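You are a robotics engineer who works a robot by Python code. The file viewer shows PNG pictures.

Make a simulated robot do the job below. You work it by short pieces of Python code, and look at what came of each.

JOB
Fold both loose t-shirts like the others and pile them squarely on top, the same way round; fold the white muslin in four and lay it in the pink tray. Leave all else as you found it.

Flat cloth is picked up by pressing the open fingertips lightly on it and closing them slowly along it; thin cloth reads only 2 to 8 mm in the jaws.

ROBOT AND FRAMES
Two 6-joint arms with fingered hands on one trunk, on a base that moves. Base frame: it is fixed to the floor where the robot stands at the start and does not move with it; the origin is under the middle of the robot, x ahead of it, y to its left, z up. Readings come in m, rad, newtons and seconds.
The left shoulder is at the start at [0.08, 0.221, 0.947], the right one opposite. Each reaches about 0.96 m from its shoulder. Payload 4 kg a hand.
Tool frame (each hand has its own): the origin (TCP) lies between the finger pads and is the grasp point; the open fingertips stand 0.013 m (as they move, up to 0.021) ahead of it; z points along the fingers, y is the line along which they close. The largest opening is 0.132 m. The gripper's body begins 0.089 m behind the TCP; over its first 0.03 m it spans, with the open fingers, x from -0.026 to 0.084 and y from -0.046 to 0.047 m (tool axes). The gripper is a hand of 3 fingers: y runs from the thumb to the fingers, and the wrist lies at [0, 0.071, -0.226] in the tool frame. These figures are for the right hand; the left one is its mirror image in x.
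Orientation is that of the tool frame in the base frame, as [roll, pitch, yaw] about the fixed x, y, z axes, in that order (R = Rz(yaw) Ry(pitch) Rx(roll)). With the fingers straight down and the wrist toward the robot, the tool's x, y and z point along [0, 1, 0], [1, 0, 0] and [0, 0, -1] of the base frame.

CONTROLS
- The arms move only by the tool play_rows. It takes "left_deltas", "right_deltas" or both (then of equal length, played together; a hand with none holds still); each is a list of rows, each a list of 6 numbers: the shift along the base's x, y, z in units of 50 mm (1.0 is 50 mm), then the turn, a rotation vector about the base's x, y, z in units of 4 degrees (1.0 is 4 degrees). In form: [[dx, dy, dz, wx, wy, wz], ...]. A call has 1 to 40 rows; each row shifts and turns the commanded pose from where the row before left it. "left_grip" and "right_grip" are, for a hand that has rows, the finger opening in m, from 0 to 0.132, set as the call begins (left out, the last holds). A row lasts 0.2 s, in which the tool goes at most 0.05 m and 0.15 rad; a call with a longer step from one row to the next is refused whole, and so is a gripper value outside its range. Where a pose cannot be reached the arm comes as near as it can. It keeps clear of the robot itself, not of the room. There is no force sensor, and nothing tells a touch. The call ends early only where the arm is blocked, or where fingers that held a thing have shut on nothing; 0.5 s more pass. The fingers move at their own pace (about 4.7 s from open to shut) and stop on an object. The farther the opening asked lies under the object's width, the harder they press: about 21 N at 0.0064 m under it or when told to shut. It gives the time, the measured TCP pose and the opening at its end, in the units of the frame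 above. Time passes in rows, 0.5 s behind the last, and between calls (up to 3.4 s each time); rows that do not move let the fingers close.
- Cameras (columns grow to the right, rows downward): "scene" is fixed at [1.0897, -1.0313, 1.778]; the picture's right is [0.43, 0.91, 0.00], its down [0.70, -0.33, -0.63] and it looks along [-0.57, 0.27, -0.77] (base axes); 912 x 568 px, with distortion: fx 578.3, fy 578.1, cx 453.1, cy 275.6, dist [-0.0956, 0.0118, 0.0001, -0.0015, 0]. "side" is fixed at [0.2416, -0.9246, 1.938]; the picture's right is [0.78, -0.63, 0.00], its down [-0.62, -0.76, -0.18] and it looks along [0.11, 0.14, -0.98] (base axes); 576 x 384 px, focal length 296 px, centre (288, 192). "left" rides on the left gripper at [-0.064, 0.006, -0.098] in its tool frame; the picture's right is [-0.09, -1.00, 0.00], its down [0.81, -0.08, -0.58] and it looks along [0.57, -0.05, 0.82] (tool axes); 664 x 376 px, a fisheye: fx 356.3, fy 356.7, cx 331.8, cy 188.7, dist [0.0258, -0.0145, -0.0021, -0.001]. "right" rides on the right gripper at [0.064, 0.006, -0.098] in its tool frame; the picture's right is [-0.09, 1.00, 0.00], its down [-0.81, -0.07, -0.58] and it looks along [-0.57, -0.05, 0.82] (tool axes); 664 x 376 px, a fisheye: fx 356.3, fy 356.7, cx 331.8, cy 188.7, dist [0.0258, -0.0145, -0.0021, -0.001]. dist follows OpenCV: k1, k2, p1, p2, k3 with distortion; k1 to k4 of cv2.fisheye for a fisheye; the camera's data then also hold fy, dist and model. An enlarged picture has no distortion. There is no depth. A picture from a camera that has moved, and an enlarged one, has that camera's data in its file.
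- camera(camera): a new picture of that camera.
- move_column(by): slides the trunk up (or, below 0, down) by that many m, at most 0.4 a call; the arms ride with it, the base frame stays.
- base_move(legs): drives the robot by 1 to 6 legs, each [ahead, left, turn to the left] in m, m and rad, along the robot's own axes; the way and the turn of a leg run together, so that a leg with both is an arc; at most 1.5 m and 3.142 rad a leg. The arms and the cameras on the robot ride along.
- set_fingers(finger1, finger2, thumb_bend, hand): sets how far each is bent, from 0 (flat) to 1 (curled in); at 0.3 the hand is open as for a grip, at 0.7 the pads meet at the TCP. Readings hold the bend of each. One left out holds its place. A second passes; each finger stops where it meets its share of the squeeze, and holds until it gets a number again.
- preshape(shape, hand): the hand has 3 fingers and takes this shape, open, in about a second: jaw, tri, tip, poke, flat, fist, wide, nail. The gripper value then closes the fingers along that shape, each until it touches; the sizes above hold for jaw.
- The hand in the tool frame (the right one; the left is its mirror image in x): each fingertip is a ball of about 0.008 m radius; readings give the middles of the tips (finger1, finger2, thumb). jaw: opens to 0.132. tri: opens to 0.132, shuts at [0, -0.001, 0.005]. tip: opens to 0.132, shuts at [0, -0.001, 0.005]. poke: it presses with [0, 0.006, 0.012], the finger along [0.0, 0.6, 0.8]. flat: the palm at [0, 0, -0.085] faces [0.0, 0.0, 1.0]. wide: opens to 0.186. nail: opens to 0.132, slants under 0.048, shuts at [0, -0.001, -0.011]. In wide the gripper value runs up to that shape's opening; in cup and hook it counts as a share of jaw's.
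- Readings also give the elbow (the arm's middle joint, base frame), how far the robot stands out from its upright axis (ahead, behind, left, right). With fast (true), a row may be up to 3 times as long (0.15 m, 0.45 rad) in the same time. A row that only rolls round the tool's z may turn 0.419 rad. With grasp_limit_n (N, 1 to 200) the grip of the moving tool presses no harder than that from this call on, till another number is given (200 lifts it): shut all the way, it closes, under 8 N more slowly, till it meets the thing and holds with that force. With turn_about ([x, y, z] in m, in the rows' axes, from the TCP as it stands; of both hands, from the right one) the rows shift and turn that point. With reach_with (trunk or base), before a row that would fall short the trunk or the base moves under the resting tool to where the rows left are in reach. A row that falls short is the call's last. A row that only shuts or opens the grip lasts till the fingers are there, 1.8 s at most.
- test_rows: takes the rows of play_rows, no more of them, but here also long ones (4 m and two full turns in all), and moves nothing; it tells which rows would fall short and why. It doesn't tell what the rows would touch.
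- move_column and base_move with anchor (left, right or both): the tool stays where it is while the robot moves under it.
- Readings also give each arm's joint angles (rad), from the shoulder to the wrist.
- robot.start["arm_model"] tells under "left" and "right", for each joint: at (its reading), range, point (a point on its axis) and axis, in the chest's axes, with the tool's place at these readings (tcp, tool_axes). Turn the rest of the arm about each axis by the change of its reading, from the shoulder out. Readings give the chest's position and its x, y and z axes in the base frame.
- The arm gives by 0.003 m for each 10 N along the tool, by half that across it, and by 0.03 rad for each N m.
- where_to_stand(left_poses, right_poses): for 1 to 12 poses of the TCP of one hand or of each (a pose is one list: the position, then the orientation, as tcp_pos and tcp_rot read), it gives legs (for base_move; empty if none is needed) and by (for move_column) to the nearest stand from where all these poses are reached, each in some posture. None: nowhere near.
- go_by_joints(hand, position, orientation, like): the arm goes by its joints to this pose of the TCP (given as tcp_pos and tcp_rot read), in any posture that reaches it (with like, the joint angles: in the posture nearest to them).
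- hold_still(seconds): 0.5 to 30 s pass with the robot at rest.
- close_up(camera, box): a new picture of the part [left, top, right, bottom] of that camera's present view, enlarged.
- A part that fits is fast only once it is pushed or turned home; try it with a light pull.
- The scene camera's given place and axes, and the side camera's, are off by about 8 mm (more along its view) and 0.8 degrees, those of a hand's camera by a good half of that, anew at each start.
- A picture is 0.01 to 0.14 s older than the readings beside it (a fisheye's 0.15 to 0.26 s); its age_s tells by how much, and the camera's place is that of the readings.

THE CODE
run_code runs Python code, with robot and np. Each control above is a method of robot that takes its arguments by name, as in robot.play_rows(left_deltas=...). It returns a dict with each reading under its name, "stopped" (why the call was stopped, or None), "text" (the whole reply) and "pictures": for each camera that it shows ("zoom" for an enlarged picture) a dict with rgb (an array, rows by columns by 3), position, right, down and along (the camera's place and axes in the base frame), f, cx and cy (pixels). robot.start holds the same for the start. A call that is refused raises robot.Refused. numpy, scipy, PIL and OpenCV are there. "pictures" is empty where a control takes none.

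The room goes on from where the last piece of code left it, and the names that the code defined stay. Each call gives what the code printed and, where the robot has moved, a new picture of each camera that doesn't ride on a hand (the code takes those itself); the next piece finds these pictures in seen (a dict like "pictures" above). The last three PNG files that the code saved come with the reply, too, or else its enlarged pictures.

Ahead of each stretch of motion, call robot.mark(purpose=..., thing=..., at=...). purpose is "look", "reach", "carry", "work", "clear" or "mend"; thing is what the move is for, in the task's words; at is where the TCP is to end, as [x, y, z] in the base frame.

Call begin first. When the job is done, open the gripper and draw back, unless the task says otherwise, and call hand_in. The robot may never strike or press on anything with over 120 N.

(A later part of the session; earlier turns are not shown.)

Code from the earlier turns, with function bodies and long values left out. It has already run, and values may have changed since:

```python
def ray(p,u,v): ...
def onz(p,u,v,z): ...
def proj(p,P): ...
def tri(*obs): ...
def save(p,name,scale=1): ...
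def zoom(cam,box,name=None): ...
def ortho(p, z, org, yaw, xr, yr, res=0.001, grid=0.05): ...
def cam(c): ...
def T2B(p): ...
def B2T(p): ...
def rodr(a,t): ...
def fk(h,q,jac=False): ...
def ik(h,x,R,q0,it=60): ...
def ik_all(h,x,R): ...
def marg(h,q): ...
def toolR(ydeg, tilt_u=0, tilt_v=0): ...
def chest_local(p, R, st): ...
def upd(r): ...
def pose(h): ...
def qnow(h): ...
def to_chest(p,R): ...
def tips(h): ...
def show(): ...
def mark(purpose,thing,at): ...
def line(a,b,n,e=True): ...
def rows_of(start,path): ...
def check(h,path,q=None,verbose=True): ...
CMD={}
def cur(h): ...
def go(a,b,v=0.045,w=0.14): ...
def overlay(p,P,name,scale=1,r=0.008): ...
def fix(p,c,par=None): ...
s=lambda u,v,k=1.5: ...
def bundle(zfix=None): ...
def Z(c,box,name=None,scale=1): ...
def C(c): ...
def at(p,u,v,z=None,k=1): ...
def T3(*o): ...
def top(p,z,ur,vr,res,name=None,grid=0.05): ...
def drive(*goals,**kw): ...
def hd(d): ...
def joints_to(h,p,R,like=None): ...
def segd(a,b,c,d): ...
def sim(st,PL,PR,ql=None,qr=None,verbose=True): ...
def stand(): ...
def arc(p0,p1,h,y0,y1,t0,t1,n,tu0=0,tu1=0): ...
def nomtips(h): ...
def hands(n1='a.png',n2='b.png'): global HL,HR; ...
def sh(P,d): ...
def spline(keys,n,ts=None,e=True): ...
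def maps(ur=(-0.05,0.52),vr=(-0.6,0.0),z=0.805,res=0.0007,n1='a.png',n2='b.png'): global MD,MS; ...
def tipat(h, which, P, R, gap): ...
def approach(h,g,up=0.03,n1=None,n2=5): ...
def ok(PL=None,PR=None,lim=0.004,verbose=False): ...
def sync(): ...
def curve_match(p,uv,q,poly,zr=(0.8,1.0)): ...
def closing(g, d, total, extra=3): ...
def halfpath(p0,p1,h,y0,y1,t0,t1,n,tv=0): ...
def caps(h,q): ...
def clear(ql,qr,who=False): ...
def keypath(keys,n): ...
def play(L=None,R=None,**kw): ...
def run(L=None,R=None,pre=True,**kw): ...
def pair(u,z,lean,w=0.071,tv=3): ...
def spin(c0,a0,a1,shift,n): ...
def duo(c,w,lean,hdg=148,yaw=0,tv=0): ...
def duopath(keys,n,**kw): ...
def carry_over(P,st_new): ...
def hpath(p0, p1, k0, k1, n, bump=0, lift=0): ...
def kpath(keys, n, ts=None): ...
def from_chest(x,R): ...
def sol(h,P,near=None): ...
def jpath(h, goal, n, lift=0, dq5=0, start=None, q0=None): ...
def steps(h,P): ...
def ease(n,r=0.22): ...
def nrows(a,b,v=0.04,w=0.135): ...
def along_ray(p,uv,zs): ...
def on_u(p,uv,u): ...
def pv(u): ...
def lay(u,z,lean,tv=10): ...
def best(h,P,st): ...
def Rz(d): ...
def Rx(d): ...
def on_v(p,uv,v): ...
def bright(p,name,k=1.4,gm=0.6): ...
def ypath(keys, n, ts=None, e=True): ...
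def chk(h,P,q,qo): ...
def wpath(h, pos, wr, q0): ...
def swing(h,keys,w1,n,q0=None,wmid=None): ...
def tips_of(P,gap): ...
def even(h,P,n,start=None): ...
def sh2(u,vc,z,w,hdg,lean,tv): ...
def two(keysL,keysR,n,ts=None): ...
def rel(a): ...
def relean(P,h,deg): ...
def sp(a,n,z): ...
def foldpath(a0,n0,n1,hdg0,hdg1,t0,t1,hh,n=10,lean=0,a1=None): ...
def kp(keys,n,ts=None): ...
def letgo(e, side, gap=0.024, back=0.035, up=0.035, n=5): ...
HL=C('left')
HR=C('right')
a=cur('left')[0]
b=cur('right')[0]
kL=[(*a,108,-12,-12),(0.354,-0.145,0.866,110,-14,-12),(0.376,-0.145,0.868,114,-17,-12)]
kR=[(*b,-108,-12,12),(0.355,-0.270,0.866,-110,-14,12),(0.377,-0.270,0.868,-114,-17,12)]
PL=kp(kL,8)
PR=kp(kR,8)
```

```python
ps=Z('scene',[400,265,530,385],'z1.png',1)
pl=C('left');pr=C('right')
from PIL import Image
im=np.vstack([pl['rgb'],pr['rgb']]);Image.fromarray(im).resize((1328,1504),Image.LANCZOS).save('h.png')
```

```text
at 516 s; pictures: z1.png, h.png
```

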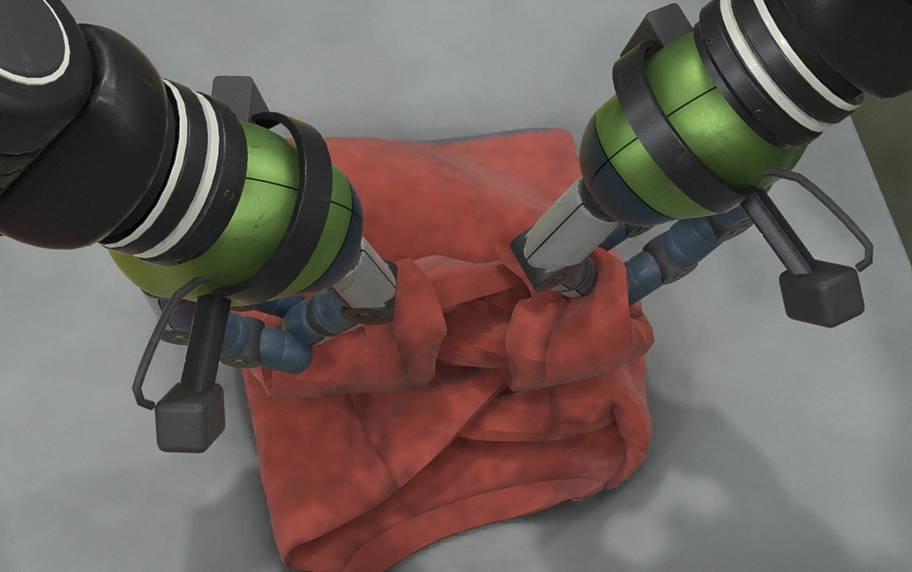

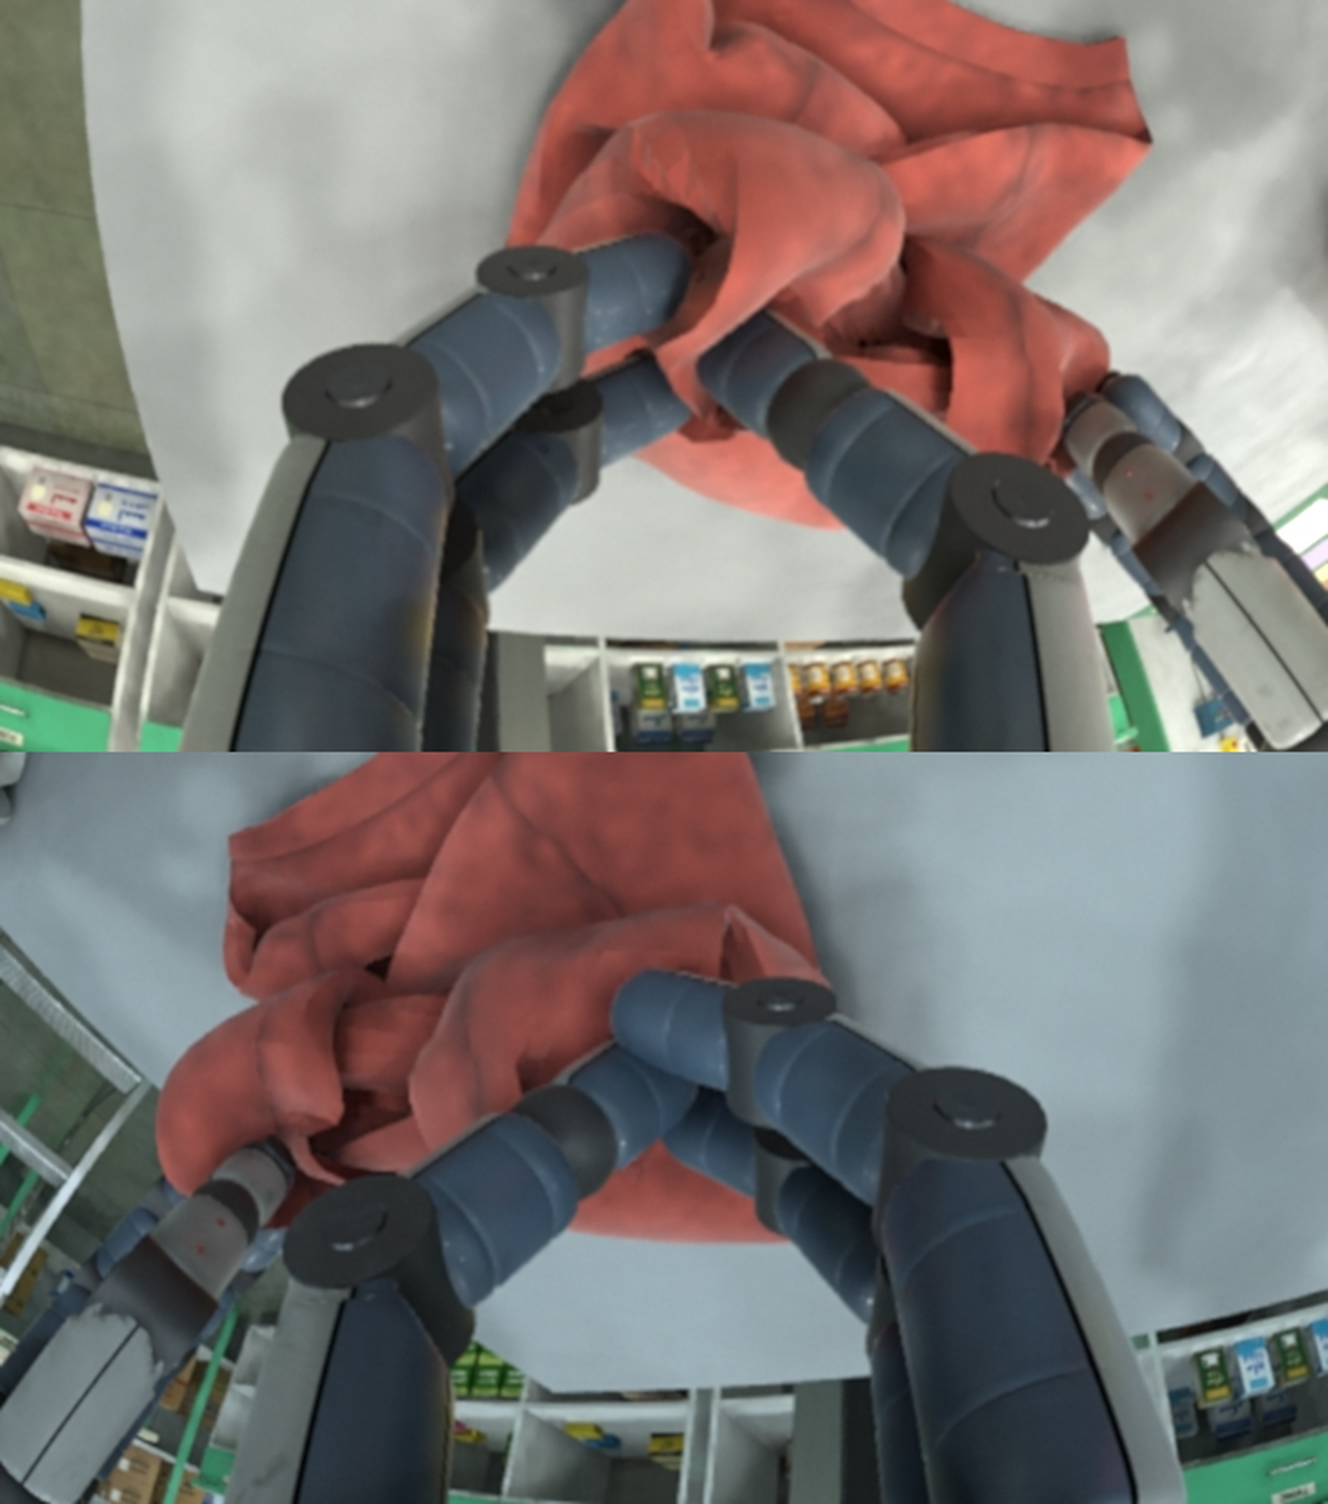

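```python
st=stand();print(np.round(st,3))
for cz in (1.40,1.35,1.30,1.25):
  for (u,z,lean) in ((0.39,0.862,-12),(0.41,0.862,-12),(0.39,0.862,-25),(0.41,0.862,-20),(0.43,0.88,-10)):
    PL=kp([(0.352,-0.1443,0.8845,108,-12,-12),(u,-0.1443,z,108,lean,-12)],6)
    PR=kp([(0.3538,-0.2684,0.8845,-108,-12,12),(u,-0.2684,z,-108,lean,12)],6)
    o=sim((st[0],st[1],st[2],cz),PL,PR,qnow('left'),qnow('right'),verbose=False)
    e=[ik(h,*chest_local(*P[-1],(st[0],st[1],st[2],cz)),o[h][-1])[1] for h,P in(('left',PL),('right',PR))]
    print(cz,u,z,lean,np.round(e,3),np.round(o['left'][-1],2),np.round(o['right'][-1],2),'elbow',round(fk('right',o['right'][0])[2][2][2]+cz,2))
```

```text
[-0.317 -0.208 -0.792  1.4  ]
1.4 0.39 0.862 -12 [0.013 0.023] [-0.05  0.91  0.39  0.89 -1.29  1.8 ] [-0.09  1.05  0.11  0.93 -1.2   1.69] elbow 1.16
1.4 0.41 0.862 -12 [0.031 0.041] [-0.05  0.9   0.43  0.87 -1.31  1.83] [-0.09  1.05  0.12  0.91 -1.2   1.71] elbow 1.16
1.4 0.39 0.862 -25 [0.056 0.065] [-0.05  0.86  0.52  0.83 -1.49  2.02] [-0.08  0.91  0.43  0.83 -1.46  2.  ] elbow 1.17
1.4 0.41 0.862 -20 [0.059 0.064] [-0.05  0.91  0.43  0.83 -1.41  1.94] [-0.08  0.91  0.43  0.83 -1.4   1.95] elbow 1.17
1.4 0.43 0.88 -10 [0.031 0.043] [-0.05  0.88  0.54  0.86 -1.33  1.87] [-0.08  1.1   0.09  0.91 -1.18  1.69] elbow 1.16
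1.35 0.39 0.862 -12 [0. 0.] [-0.05  0.9   0.55  0.87 -1.39  1.91] [-0.09  0.96  0.43  0.89 -1.35  1.87] elbow 1.1
1.35 0.41 0.862 -12 [0.009 0.016] [-0.05  1.16  0.03  0.92 -1.22  1.7 ] [-0.09  0.97  0.43  0.87 -1.35  1.88] elbow 1.1
1.35 0.39 0.862 -25 [0.039 0.045] [-0.05  0.96  0.43  0.85 -1.52  2.03] [-0.08  0.97  0.43  0.84 -1.51  2.04] elbow 1.11
1.35 0.41 0.862 -20 [0.039 0.045] [-0.05  0.97  0.43  0.84 -1.46  1.98] [-0.08  0.97  0.43  0.84 -1.45  1.99] elbow 1.11
1.35 0.43 0.88 -10 [0.016 0.02 ] [-0.05  1.11  0.18  0.9  -1.27  1.77] [-0.08  0.98  0.47  0.86 -1.35  1.89] elbow 1.1
1.3 0.39 0.862 -12 [0. 0.] [-0.05  0.86  0.78  0.86 -1.51  2.05] [-0.09  0.89  0.71  0.86 -1.49  2.03] elbow 1.05
1.3 0.41 0.862 -12 [0. 0.] [-0.05  0.98  0.54  0.87 -1.44  1.97] [-0.09  1.04  0.41  0.88 -1.39  1.92] elbow 1.05
1.3 0.39 0.862 -25 [0.022 0.028] [-0.05  1.02  0.45  0.86 -1.57  2.08] [-0.08  1.03  0.43  0.86 -1.56  2.08] elbow 1.06
1.3 0.41 0.862 -20 [0.021 0.028] [-0.05  1.02  0.47  0.85 -1.51  2.04] [-0.08  1.04  0.43  0.85 -1.5   2.03] elbow 1.06
1.3 0.43 0.88 -10 [0.    0.002] [-0.05  1.07  0.42  0.87 -1.39  1.91] [-0.08  1.17  0.21  0.89 -1.32  1.83] elbow 1.06
1.25 0.39 0.862 -12 [0. 0.] [-0.05  0.86  0.91  0.86 -1.61  2.16] [-0.09  0.89  0.86  0.86 -1.58  2.15] elbow 1.01
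1.25 0.41 0.862 -12 [0. 0.] [-0.05  0.95  0.73  0.86 -1.55  2.09] [-0.09  0.99  0.66  0.86 -1.52  2.07] elbow 1.01
1.25 0.39 0.862 -25 [0.006 0.012] [-0.05  1.15  0.31  0.87 -1.57  2.08] [-0.08  1.1   0.42  0.87 -1.59  2.12] elbow 1.02
1.25 0.41 0.862 -20 [0.006 0.013] [-0.05  1.16  0.32  0.87 -1.51  2.02] [-0.08  1.22  0.19  0.87 -1.46  1.98] elbow 1.02
1.25 0.43 0.88 -10 [0. 0.] [-0.05  1.03  0.65  0.86 -1.52  2.06] [-0.08  1.07  0.56  0.86 -1.48  2.03] elbow 1.01
at 516 s; pictures: none, as the robot has not moved
```

```python
mark('work','red t-shirt',(0.385,-0.206,0.866))
r=upd(robot.move_column(by=-0.12,anchor='both'));CMD.clear();show()
l=cur('left')[0];r_=cur('right')[0]
PL=kp([(*l,108,-12,-12),(0.372,-0.143,0.872,108,-15,-12),(0.386,-0.142,0.867,108,-18,-12)],8)
PR=kp([(*r_,-108,-12,12),(0.373,-0.269,0.872,-108,-15,12),(0.387,-0.270,0.867,-108,-18,12)],8)
print(steps('left',PL),steps('right',PR))
run(L=PL,R=PR)
ps=Z('scene',[400,265,530,385],'z1.png',1)
pl=C('left');pr=C('right')
im=np.vstack([pl['rgb'],pr['rgb']]);Image.fromarray(im).resize((996,1128),Image.LANCZOS).save('h.png')
```

```text
t 518.4 stopped None base [-0.317 -0.208] -0.8 chest z 1.281
  left [ 0.352  -0.1441  0.8856] y [-0.32  0.94 -0.13] z [-0.2  -0.21 -0.96] gap 0.0 q [-0.06  0.7   1.21  0.86 -1.68  2.25] tipz [0.8764 0.8831 0.8826]
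  right [ 0.3539 -0.2684  0.8862] y [-0.32 -0.94 -0.13] z [-0.2   0.21 -0.96] gap 0.0 q [-0.09  0.72  1.17  0.86 -1.66  2.25] tipz [0.8793 0.8817 0.883 ]
(np.float64(0.008), np.float64(0.016)) (np.float64(0.008), np.float64(0.016))
t 521.0 stopped None base [-0.317 -0.208] -0.8 chest z 1.2811
  left [ 0.386  -0.1419  0.8663] y [-0.33  0.94 -0.1 ] z [-0.3  -0.2  -0.93] gap 0.0 q [-0.05  0.9   0.76  0.86 -1.6   2.14] tipz [0.8563 0.8652 0.8631]
  right [ 0.3859 -0.2705  0.8655] y [-0.33 -0.94 -0.1 ] z [-0.3   0.21 -0.93] gap 0.0 q [-0.08  0.93  0.7   0.87 -1.58  2.12] tipz [0.8576 0.8624 0.8623]
at 521 s; pictures: scene, side, z1.png, h.png
```

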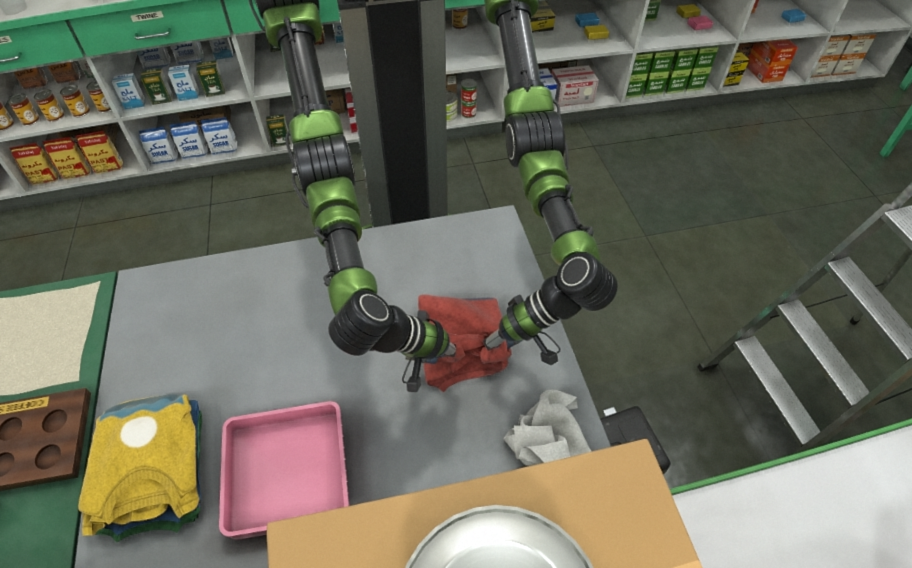

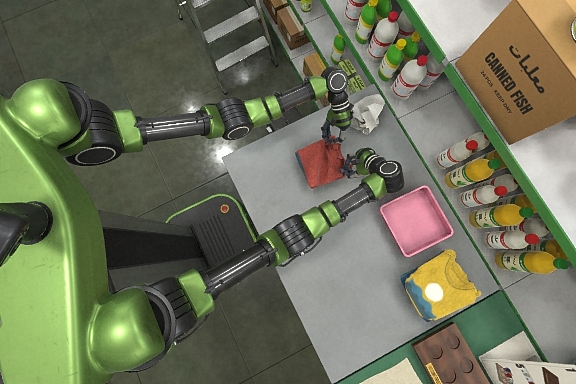

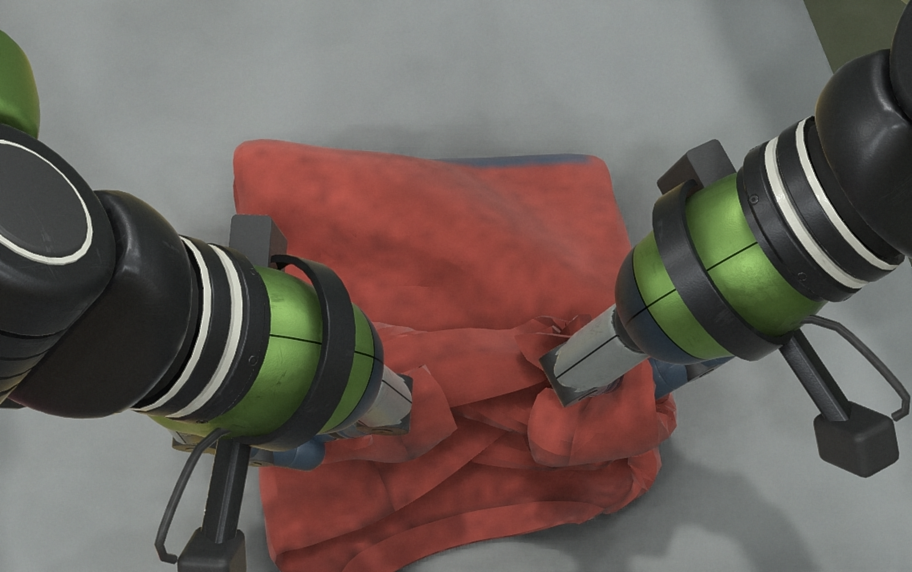

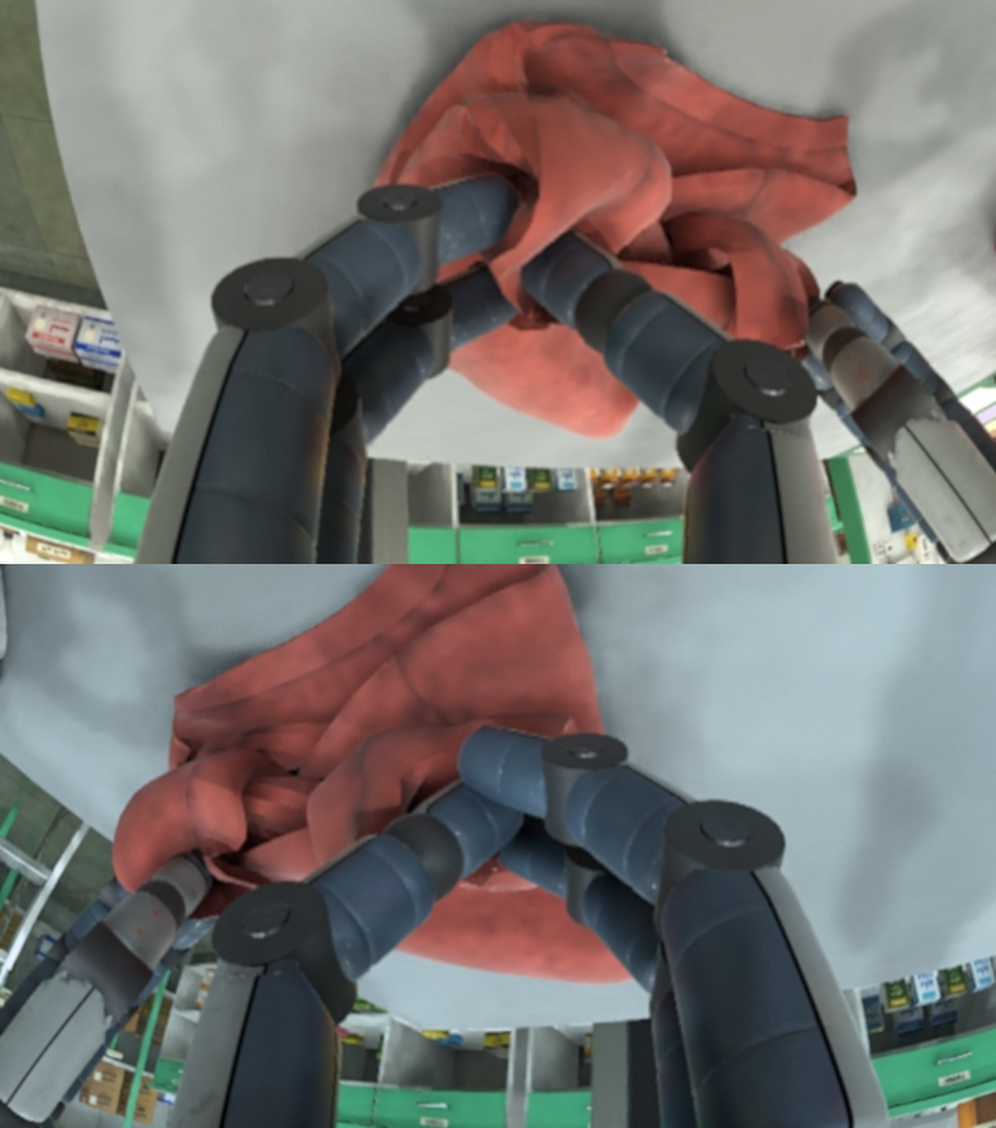

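```python
print(at(ps,240,145,0.82),at(ps,600,158,0.82),at(ps,280,565,0.815),at(ps,655,490,0.82))
print(at(ps,440,330,0.86),at(ps,570,465,0.865),at(ps,420,460,0.86))
pd=Z('side',[290,120,380,200],'z2.png',1)
```

```text
[ 0.2175 -0.2702  0.82  ] [ 0.2588 -0.1184  0.82  ] [ 0.4192 -0.2919  0.815 ] [ 0.4219 -0.1399  0.82  ]
[ 0.3546 -0.2127  0.86  ] [ 0.428  -0.1788  0.865 ] [ 0.4105 -0.2336  0.86  ]
at 521 s; pictures: z2.png
```

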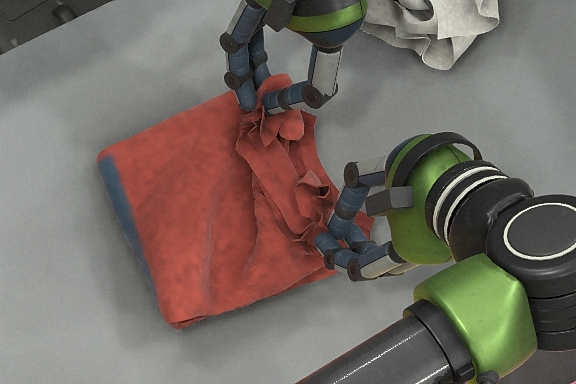

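```python
print(ps['rgb'].shape,pd['rgb'].shape)
print(T3((ps,238,150),(pd,172,322)),T3((ps,600,160),(pd,101,156)))
print(at(pd,172,325,0.81),at(pd,100,156,0.815),at(pd,252,190,0.86),at(pd,238,135,0.86),at(pd,275,225,0.86),at(pd,316,115,0.81),at(pd,375,218,0.805))
top(ps,0.83,(0.18,0.48),(-0.36,-0.06),0.0004,'a.png');top(pd,0.83,(0.18,0.48),(-0.36,-0.06),0.0004,'b.png')
```

```text
(572, 912, 3) (384, 576, 3)
(array([ 0.2382, -0.2735,  0.845 ]), 0.0003) (array([ 0.256 , -0.1179,  0.8143]), 0.0007)
[ 0.2425 -0.2703  0.81  ] [ 0.2551 -0.1184  0.815 ] [ 0.3414 -0.2103  0.86  ] [ 0.353  -0.1654  0.86  ] [ 0.3439 -0.2435  0.86  ] [ 0.4321 -0.1674  0.81  ] [ 0.434  -0.2663  0.805 ]
at 521 s; pictures: a.png, b.png
```

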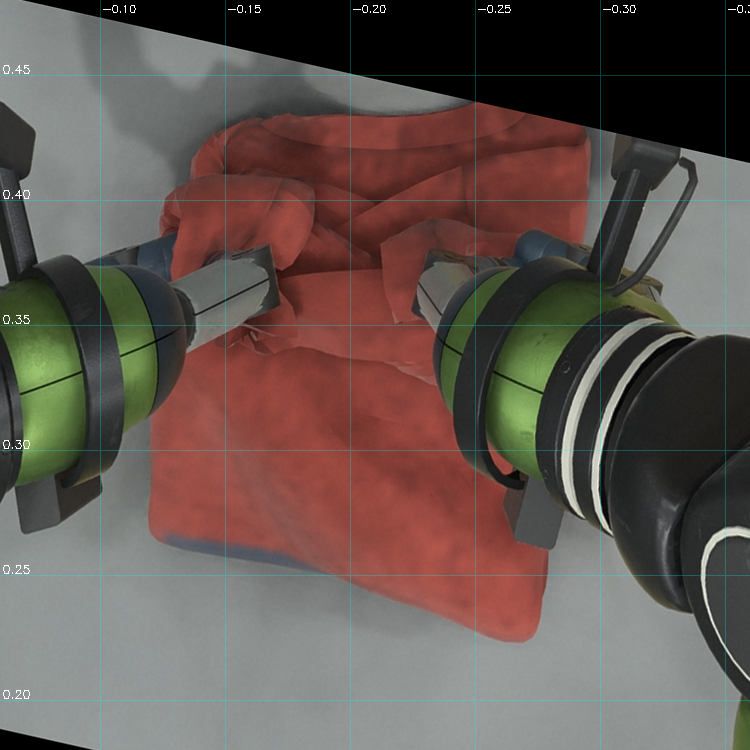

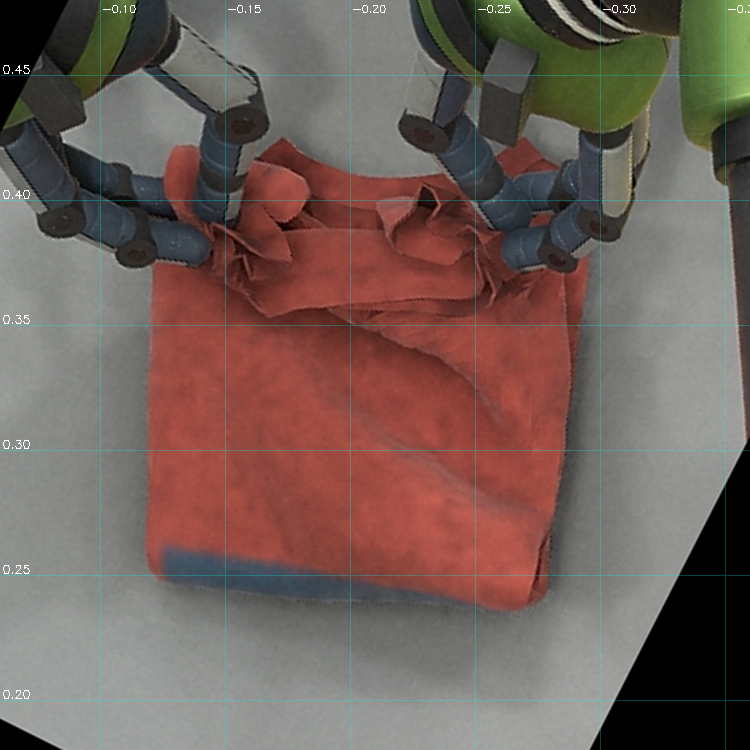

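```python
l=cur('left')[0];r_=cur('right')[0]
PL=kp([(*l,108,-18,-12),(0.380,-0.140,0.893,108,-22,-12)],6)
PR=kp([(*r_,-108,-18,12),(0.383,-0.272,0.893,-108,-22,12)],6)
run(L=PL,R=PR)
pd=Z('side',[290,120,380,200],'z2.png',1.5)
ps=Z('scene',[400,265,530,395],'z1.png',1)
```

```text
t 522.5 stopped None base [-0.317 -0.208] -0.8 chest z 1.2811
  left [ 0.3804 -0.1398  0.8922] y [-0.33  0.94 -0.08] z [-0.37 -0.21 -0.9 ] gap 0.0 q [-0.04  0.95  0.73  0.88 -1.67  2.21] tipz [0.8817 0.8921 0.8889]
  right [ 0.3824 -0.2726  0.8921] y [-0.32 -0.94 -0.08] z [-0.37  0.2  -0.9 ] gap 0.0 q [-0.08  1.    0.64  0.87 -1.64  2.17] tipz [0.8834 0.8902 0.8889]
at 523 s; pictures: scene, side, z2.png, z1.png
```

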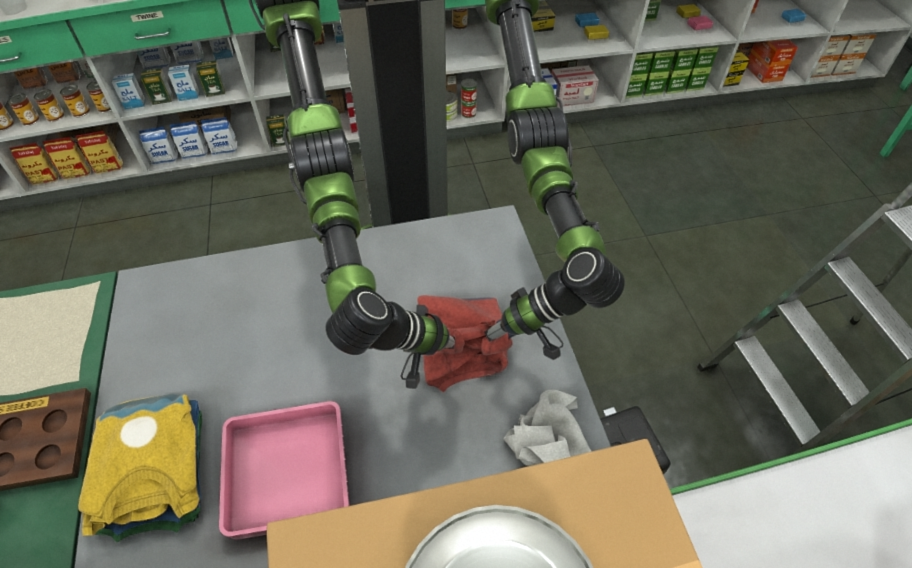

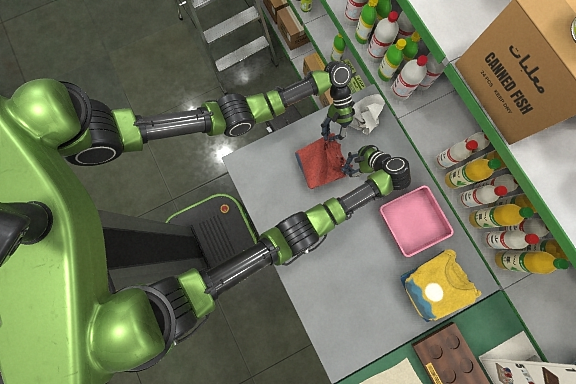

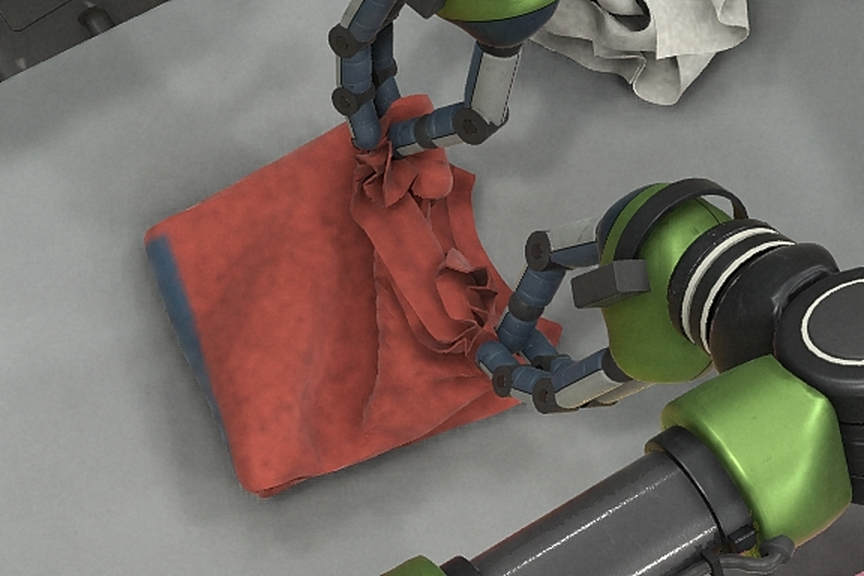

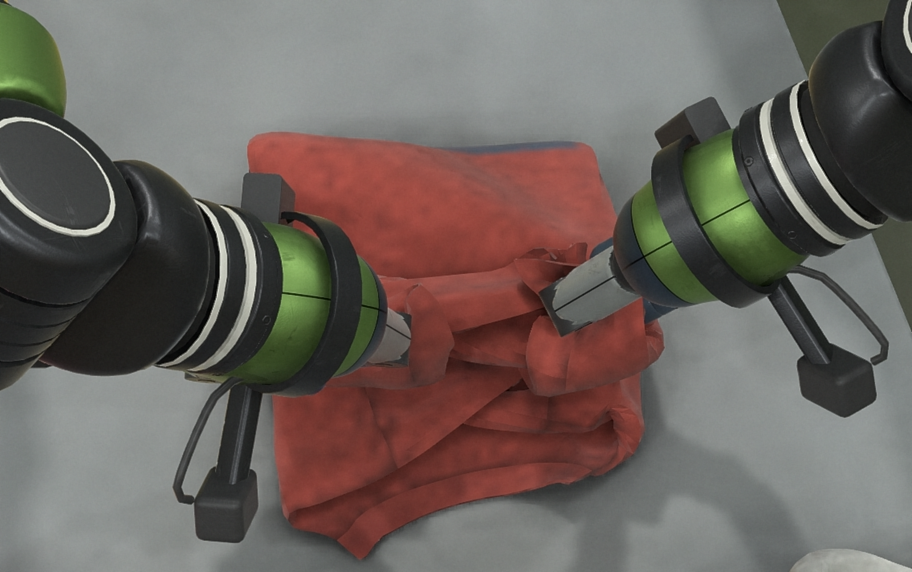

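```python
mark('clear','red t-shirt',(0.38,-0.206,0.98))
l=cur('left')[0];r_=cur('right')[0]
PL=kp([(*l,108,-22,-12),(0.388,-0.139,0.888,108,-19,-12),(0.404,-0.132,0.900,108,-15,-12),(0.412,-0.115,0.935,106,-8,-10),(0.39,-0.07,0.99,100,0,-6)],16,ts=[0,5,8.5,12,16])
PR=kp([(*r_,-108,-22,12),(0.390,-0.273,0.888,-108,-19,12),(0.405,-0.280,0.900,-108,-15,12),(0.412,-0.297,0.935,-106,-8,10),(0.39,-0.33,0.99,-100,0,6)],16,ts=[0,5,8.5,12,16])
print(steps('left',PL),steps('right',PR))
run(L=PL,R=PR,lg=0.04,rg=0.04)
maps((0.18,0.50),(-0.38,-0.04),0.83,0.0004)
```

```text
(np.float64(0.022), np.float64(0.057)) (np.float64(0.02), np.float64(0.057))
t 526.9 stopped None base [-0.317 -0.208] -0.8 chest z 1.2812
  left [ 0.3898 -0.0698  0.9893] y [-0.18  0.98 -0.1 ] z [-0.   -0.1  -0.99] gap 0.0403 q [ 0.03  0.82  1.33  0.84 -1.87  2.12] tipz [0.981  0.9814 0.988 ]
  right [ 0.3889 -0.3302  0.9894] y [-0.18 -0.98 -0.1 ] z [-0.01  0.1  -0.99] gap 0.0409 q [-0.02  0.83  1.31  0.82 -1.85  2.13] tipz [0.9811 0.9813 0.9883]
at 527 s; pictures: scene, side, a.png, b.png
```

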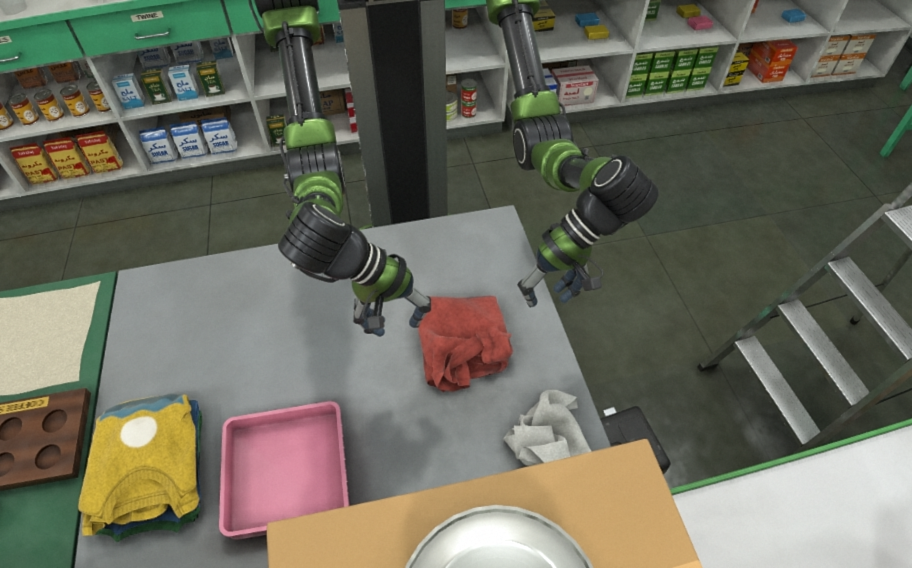

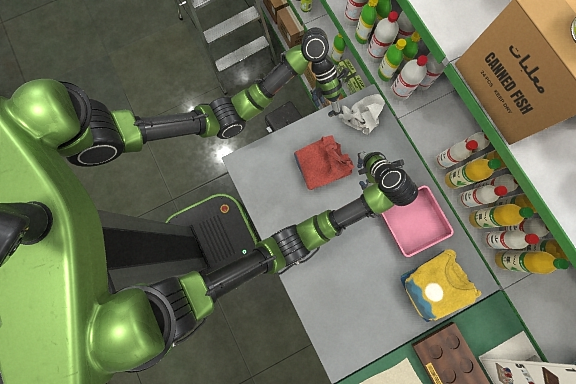

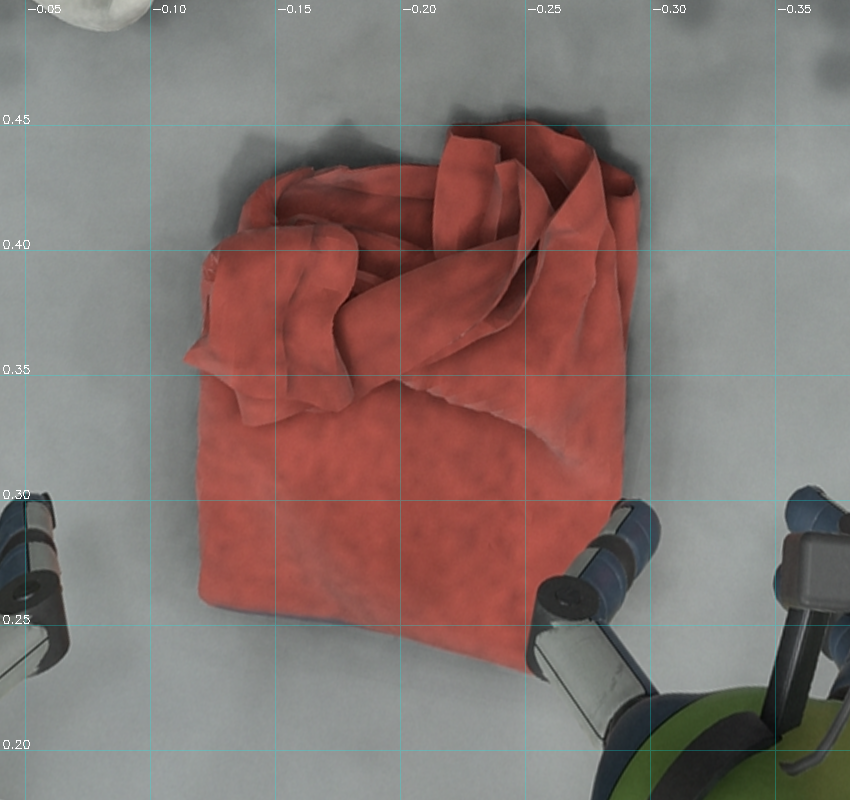

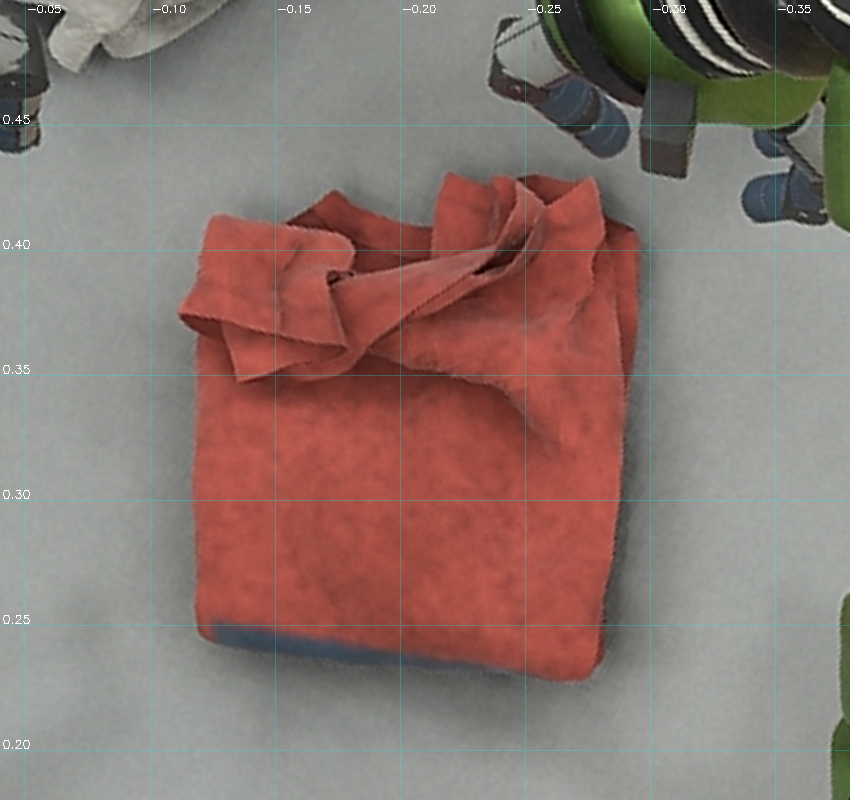

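```python
st=stand()
def spin2(c0,c1,a0,a1,n):
    c0=np.array(c0,float);c1=np.array(c1,float)
    W0=c0+hd(a0)*0.07;W1=c1+hd(a1)*0.07;P=[]
    for t in ease(n):
        a=a0+(a1-a0)*t
        P.append((W0+(W1-W0)*t-hd(a)*0.07,toolR(a)))
    return P
c0=(0.305,-0.202,0.8215)
for cz in (1.40,1.44,1.48,1.52):
  for c1 in ((0.30,-0.25,0.8215),(0.25,-0.25,0.8215)):
    P=[(np.array(c0),toolR(-90))]+spin2(c0,c1,-90,91,40)
    print(cz,c1);o=sim((st[0],st[1],st[2],cz),None,P,None,qnow('right'))
```

```text
1.4 (0.3, -0.25, 0.8215)
  right err 0.084 qmin [-0.45  0.56  0.76 -0.64 -1.97 -1.16] qmax [-0.29  0.67  0.96  0.7  -1.35  1.75] elbow z 1.10
1.4 (0.25, -0.25, 0.8215)
  right err 0.119 qmin [-0.49  0.49  0.96 -0.64 -1.97 -1.21] qmax [-0.29  0.56  1.08  0.7  -1.35  1.75] elbow z 1.09
1.44 (0.3, -0.25, 0.8215)
  right err 0.013 qmin [-0.45  0.6   0.47 -0.63 -1.97 -1.04] qmax [-0.29  0.76  0.77  0.72 -1.24  1.65] elbow z 1.15
1.44 (0.25, -0.25, 0.8215)
  right err 0.056 qmin [-0.49  0.52  0.77 -0.62 -1.97 -1.12] qmax [-0.29  0.6   0.91  0.72 -1.24  1.65] elbow z 1.13
1.48 (0.3, -0.25, 0.8215)
  right err 0.018 qmin [-0.45  0.67  0.21 -0.61 -1.83 -1.02] qmax [-0.29  0.82  0.56  0.78 -1.08  1.49] elbow z 1.21
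1.48 (0.25, -0.25, 0.8215)
  right err 0.000 qmin [-0.49  0.58  0.44 -0.61 -1.93 -1.03] qmax [-0.29  0.71  0.67  0.78 -1.08  1.49] elbow z 1.19
1.52 (0.3, -0.25, 0.8215)
  right err 0.048 qmin [-0.45  0.8   0.15 -0.62 -1.66 -0.89] qmax [-0.29  0.82  0.15  0.85 -0.93  1.34] elbow z 1.29
1.52 (0.25, -0.25, 0.8215)
  right err 0.030 qmin [-0.49  0.78  0.03 -0.64 -1.65 -0.81] qmax [-0.29  0.86  0.18  0.85 -0.93  1.34] elbow z 1.28
at 527 s; pictures: none, as the robot has not moved
```

```python
for cz,c1 in ((1.475,(0.265,-0.25,0.8215)),(1.47,(0.27,-0.25,0.8215)),(1.48,(0.26,-0.25,0.8215))):
    P=[(np.array(c0),toolR(-90))]+spin2(c0,c1,-90,91,40)
    Lw=[(np.array([0.33,0.06,0.99]),toolR(125))]*len(P)
    print(cz,c1);o=sim((st[0],st[1],st[2],cz),Lw,P,qnow('left'),qnow('right'))
print(tips_of((np.array(c0),toolR(-90)),0.104))
```

```text
1.475 (0.265, -0.25, 0.8215)
  left err 0.000 qmin [ 0.21  0.45  1.4   0.63 -1.54  2.07] qmax [ 0.21  0.45  1.4   0.63 -1.54  2.07] elbow z 1.15
  right err 0.000 qmin [-0.47  0.65  0.5  -0.62 -1.92 -1.01] qmax [-0.29  0.68  0.57  0.77 -1.1   1.52] elbow z 1.20
  clear [0.192 0.192 0.182 0.191 0.187 0.174 0.162 0.151 0.147]
1.47 (0.27, -0.25, 0.8215)
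  left err 0.000 qmin [ 0.21  0.45  1.42  0.63 -1.55  2.08] qmax [ 0.21  0.45  1.42  0.63 -1.55  2.08] elbow z 1.15
  right err 0.000 qmin [-0.47  0.65  0.55 -0.62 -1.93 -1.02] qmax [-0.29  0.66  0.58  0.75 -1.13  1.55] elbow z 1.20
  clear [0.192 0.192 0.182 0.19  0.186 0.174 0.161 0.15  0.146]
1.48 (0.26, -0.25, 0.8215)
  left err 0.000 qmin [ 0.21  0.45  1.39  0.63 -1.53  2.06] qmax [ 0.21  0.45  1.39  0.63 -1.53  2.06] elbow z 1.16
  right err 0.000 qmin [-0.48  0.64  0.44 -0.62 -1.9  -1.01] qmax [-0.29  0.71  0.58  0.78 -1.08  1.49] elbow z 1.20
  clear [0.192 0.192 0.183 0.191 0.187 0.175 0.163 0.152 0.148]
[[ 0.293  -0.262   0.8165]
 [ 0.317  -0.262   0.8165]
 [ 0.305  -0.141   0.8175]]
at 527 s; pictures: none, as the robot has not moved
```

```python
mark('reach','red t-shirt',c0)
r=upd(robot.move_column(by=1.478-stand()[3],anchor='both'));CMD.clear();show()
l=cur('left')[0];r_=cur('right')[0]
PL=kp([(*l,100,0,-6),(0.34,-0.02,0.98,132,0,0)],16)
PR=kp([(*r_,-100,0,6),(0.33,-0.235,0.93,-92,0,1),(0.305,-0.202,0.87,-90,0,0),(0.305,-0.202,0.8215,-90,0,0)],16,ts=[0,1,1.6,2.4])
print(steps('left',PL),steps('right',PR))
run(L=PL,R=PR,lg=0.032,rg=0.104)
ps=Z('scene',[390,265,540,400],'z1.png',1)
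```

```text
t 530.5 stopped None base [-0.317 -0.208] -0.8 chest z 1.4771
  left [ 0.3896 -0.07    0.9892] y [-0.18  0.98 -0.1 ] z [-0.   -0.1  -0.99] gap 0.0403 q [ 0.03  0.67  1.02  0.79 -1.55  1.78] tipz [0.9809 0.9813 0.9879]
  right [ 0.3892 -0.3306  0.9882] y [-0.18 -0.98 -0.1 ] z [-0.01  0.1  -0.99] gap 0.0409 q [-0.02  0.69  0.98  0.78 -1.52  1.79] tipz [0.9799 0.9801 0.9871]
(np.float64(0.005), np.float64(0.044)) (np.float64(0.025), np.float64(0.034))
t 533.9 stopped None base [-0.317 -0.208] -0.8 chest z 1.4772
  left [ 0.3404 -0.0203  0.9801] y [-0.66  0.75 -0.  ] z [ 0. -0. -1.] gap 0.0318 q [ 0.05  0.41  1.44  0.53 -1.39  2.28] tipz [0.9745 0.9745 0.976 ]
  right [ 0.3056 -0.2011  0.8239] y [ 0.01 -1.   -0.  ] z [ 0.  0. -1.] gap 0.1039 q [-0.3   0.63  0.61  0.75 -1.14  1.56] tipz [0.8191 0.8183 0.8196]
at 534 s; pictures: scene, side, z1.png
```

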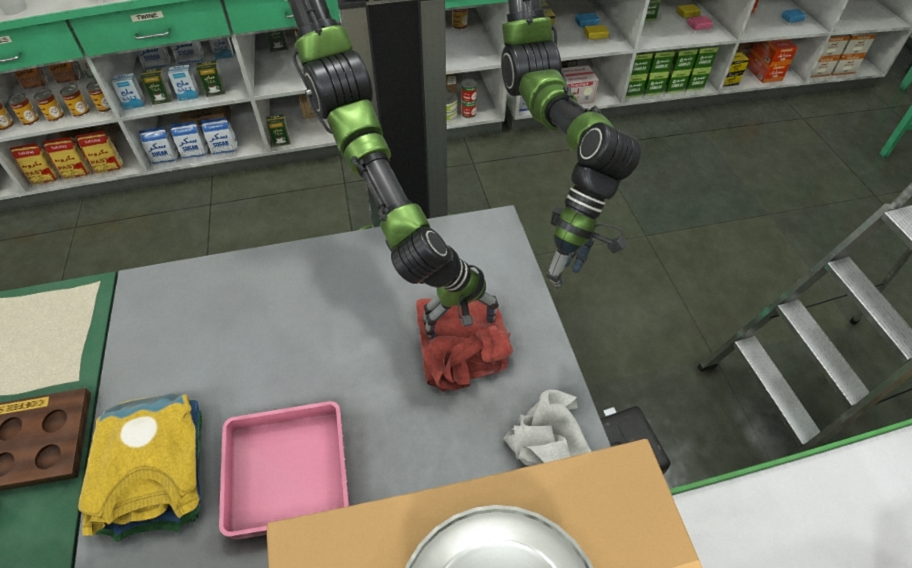

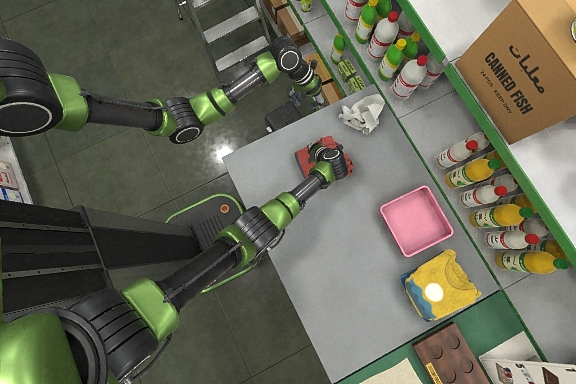

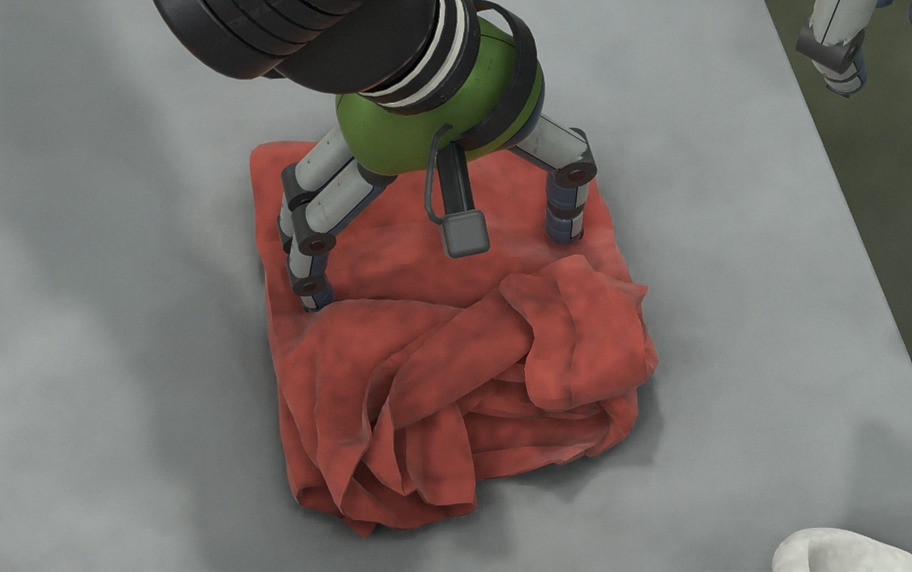

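```python
c1=(0.263,-0.235,0.8225)
mark('work','red t-shirt',c1)
P=spin2((0.305,-0.202,0.8225),c1,-90,92,40)
print(steps('right',P))
run(R=P)
ps=Z('scene',[370,235,540,385],'z1.png',1)
```

```text
(np.float64(0.007), np.float64(0.098))
t 542.6 stopped None base [-0.317 -0.208] -0.8 chest z 1.4771
  left [ 0.3403 -0.0198  0.9802] y [-0.66  0.75 -0.  ] z [ 0. -0. -1.] gap 0.0318 q [ 0.05  0.41  1.44  0.53 -1.39  2.28] tipz [0.9746 0.9746 0.9761]
  right [ 0.2627 -0.234   0.8241] y [-0.04  1.    0.  ] z [-0.01  0.   -1.  ] gap 0.105 q [-0.5   0.64  0.61 -0.61 -1.59 -1.02] tipz [0.8196 0.8185 0.8196]
at 543 s; pictures: scene, side, z1.png
```

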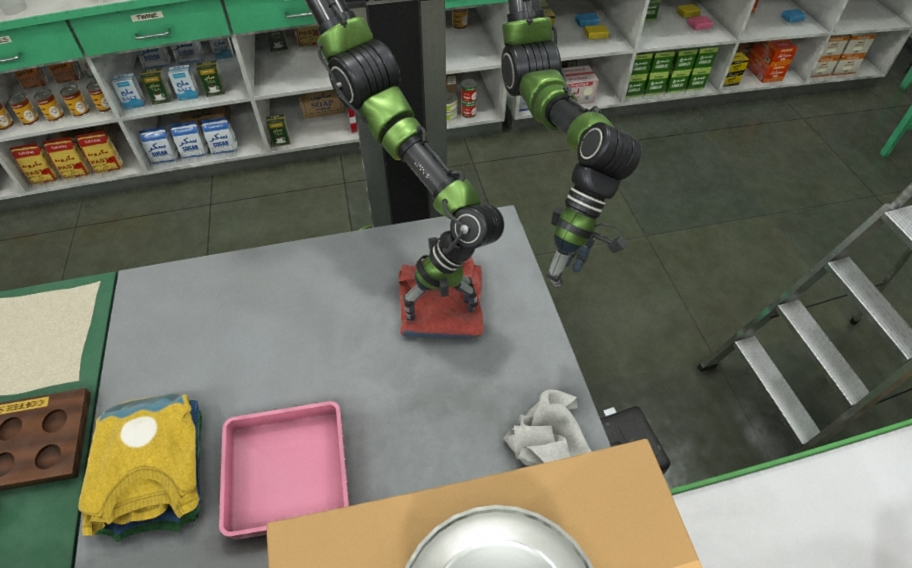

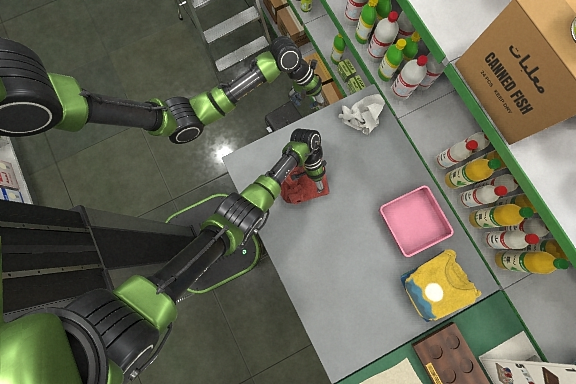

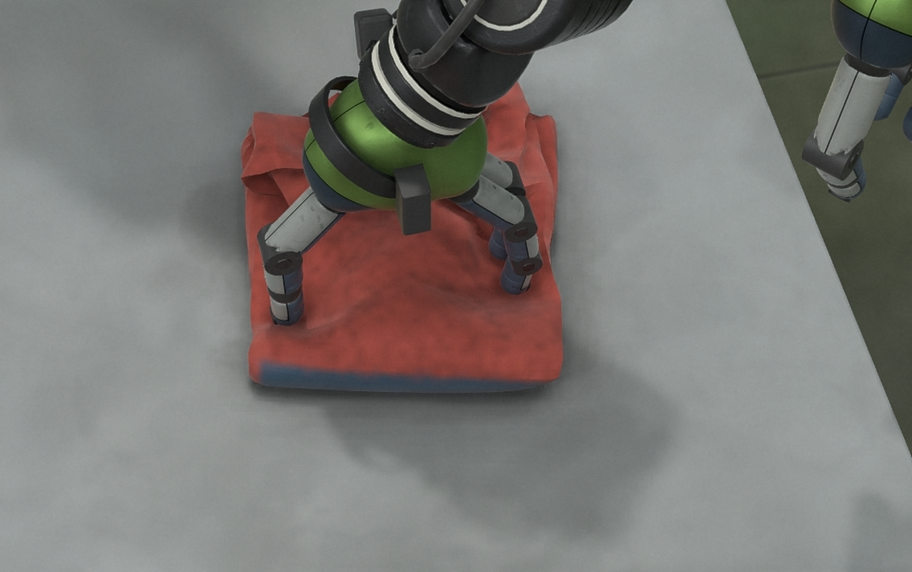

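```python
print(at(ps,250,380,0.815),at(ps,562,375,0.815),at(ps,400,388,0.812))
```

```text
[ 0.3013 -0.3239  0.815 ] [ 0.3339 -0.1641  0.815 ] [ 0.3214 -0.2481  0.812 ]
at 543 s; pictures: none, as the robot has not moved
```

```python
goal=(np.array([0.345,-0.37,0.95]),toolR(-138))
qg=sol('right',goal);print(np.round(qg,2))
a=cur('right')
P1=line(a,sh(a,(0,0,0.055)),4)
q1=ik('right',*to_chest(*P1[-1]),qnow('right'))[0]
P2,Qs=swing('right',[P1[-1][0],(0.30,-0.27,0.935),(0.33,-0.32,0.96),goal[0]],qg[3:],34,q0=q1)
P2[-1]=goal
P=even('right',P1+P2,40)
print(steps('right',P),ok(None,P,verbose=True))
print(np.round([tips_of(p,0.08)[:,2].min() for p in P],3))
```

```text
[-0.04  0.42  1.34  0.46 -1.22  2.39]
right [-0.5   0.15  0.61 -0.63 -1.77 -1.14] [-0.04  0.63  1.6   0.46 -1.22  2.39]
clear 0.057
(np.float64(0.017), np.float64(0.143)) True
[0.822 0.829 0.84  0.855 0.873 0.874 0.875 0.877 0.879 0.882 0.884 0.887 0.889 0.892 0.894 0.897 0.9   0.903 0.906 0.909 0.912 0.915 0.919 0.922
 0.925 0.929 0.932 0.935 0.937 0.94  0.942 0.944 0.945 0.946 0.946 0.946 0.946 0.946 0.945 0.945]
at 543 s; pictures: none, as the robot has not moved
```

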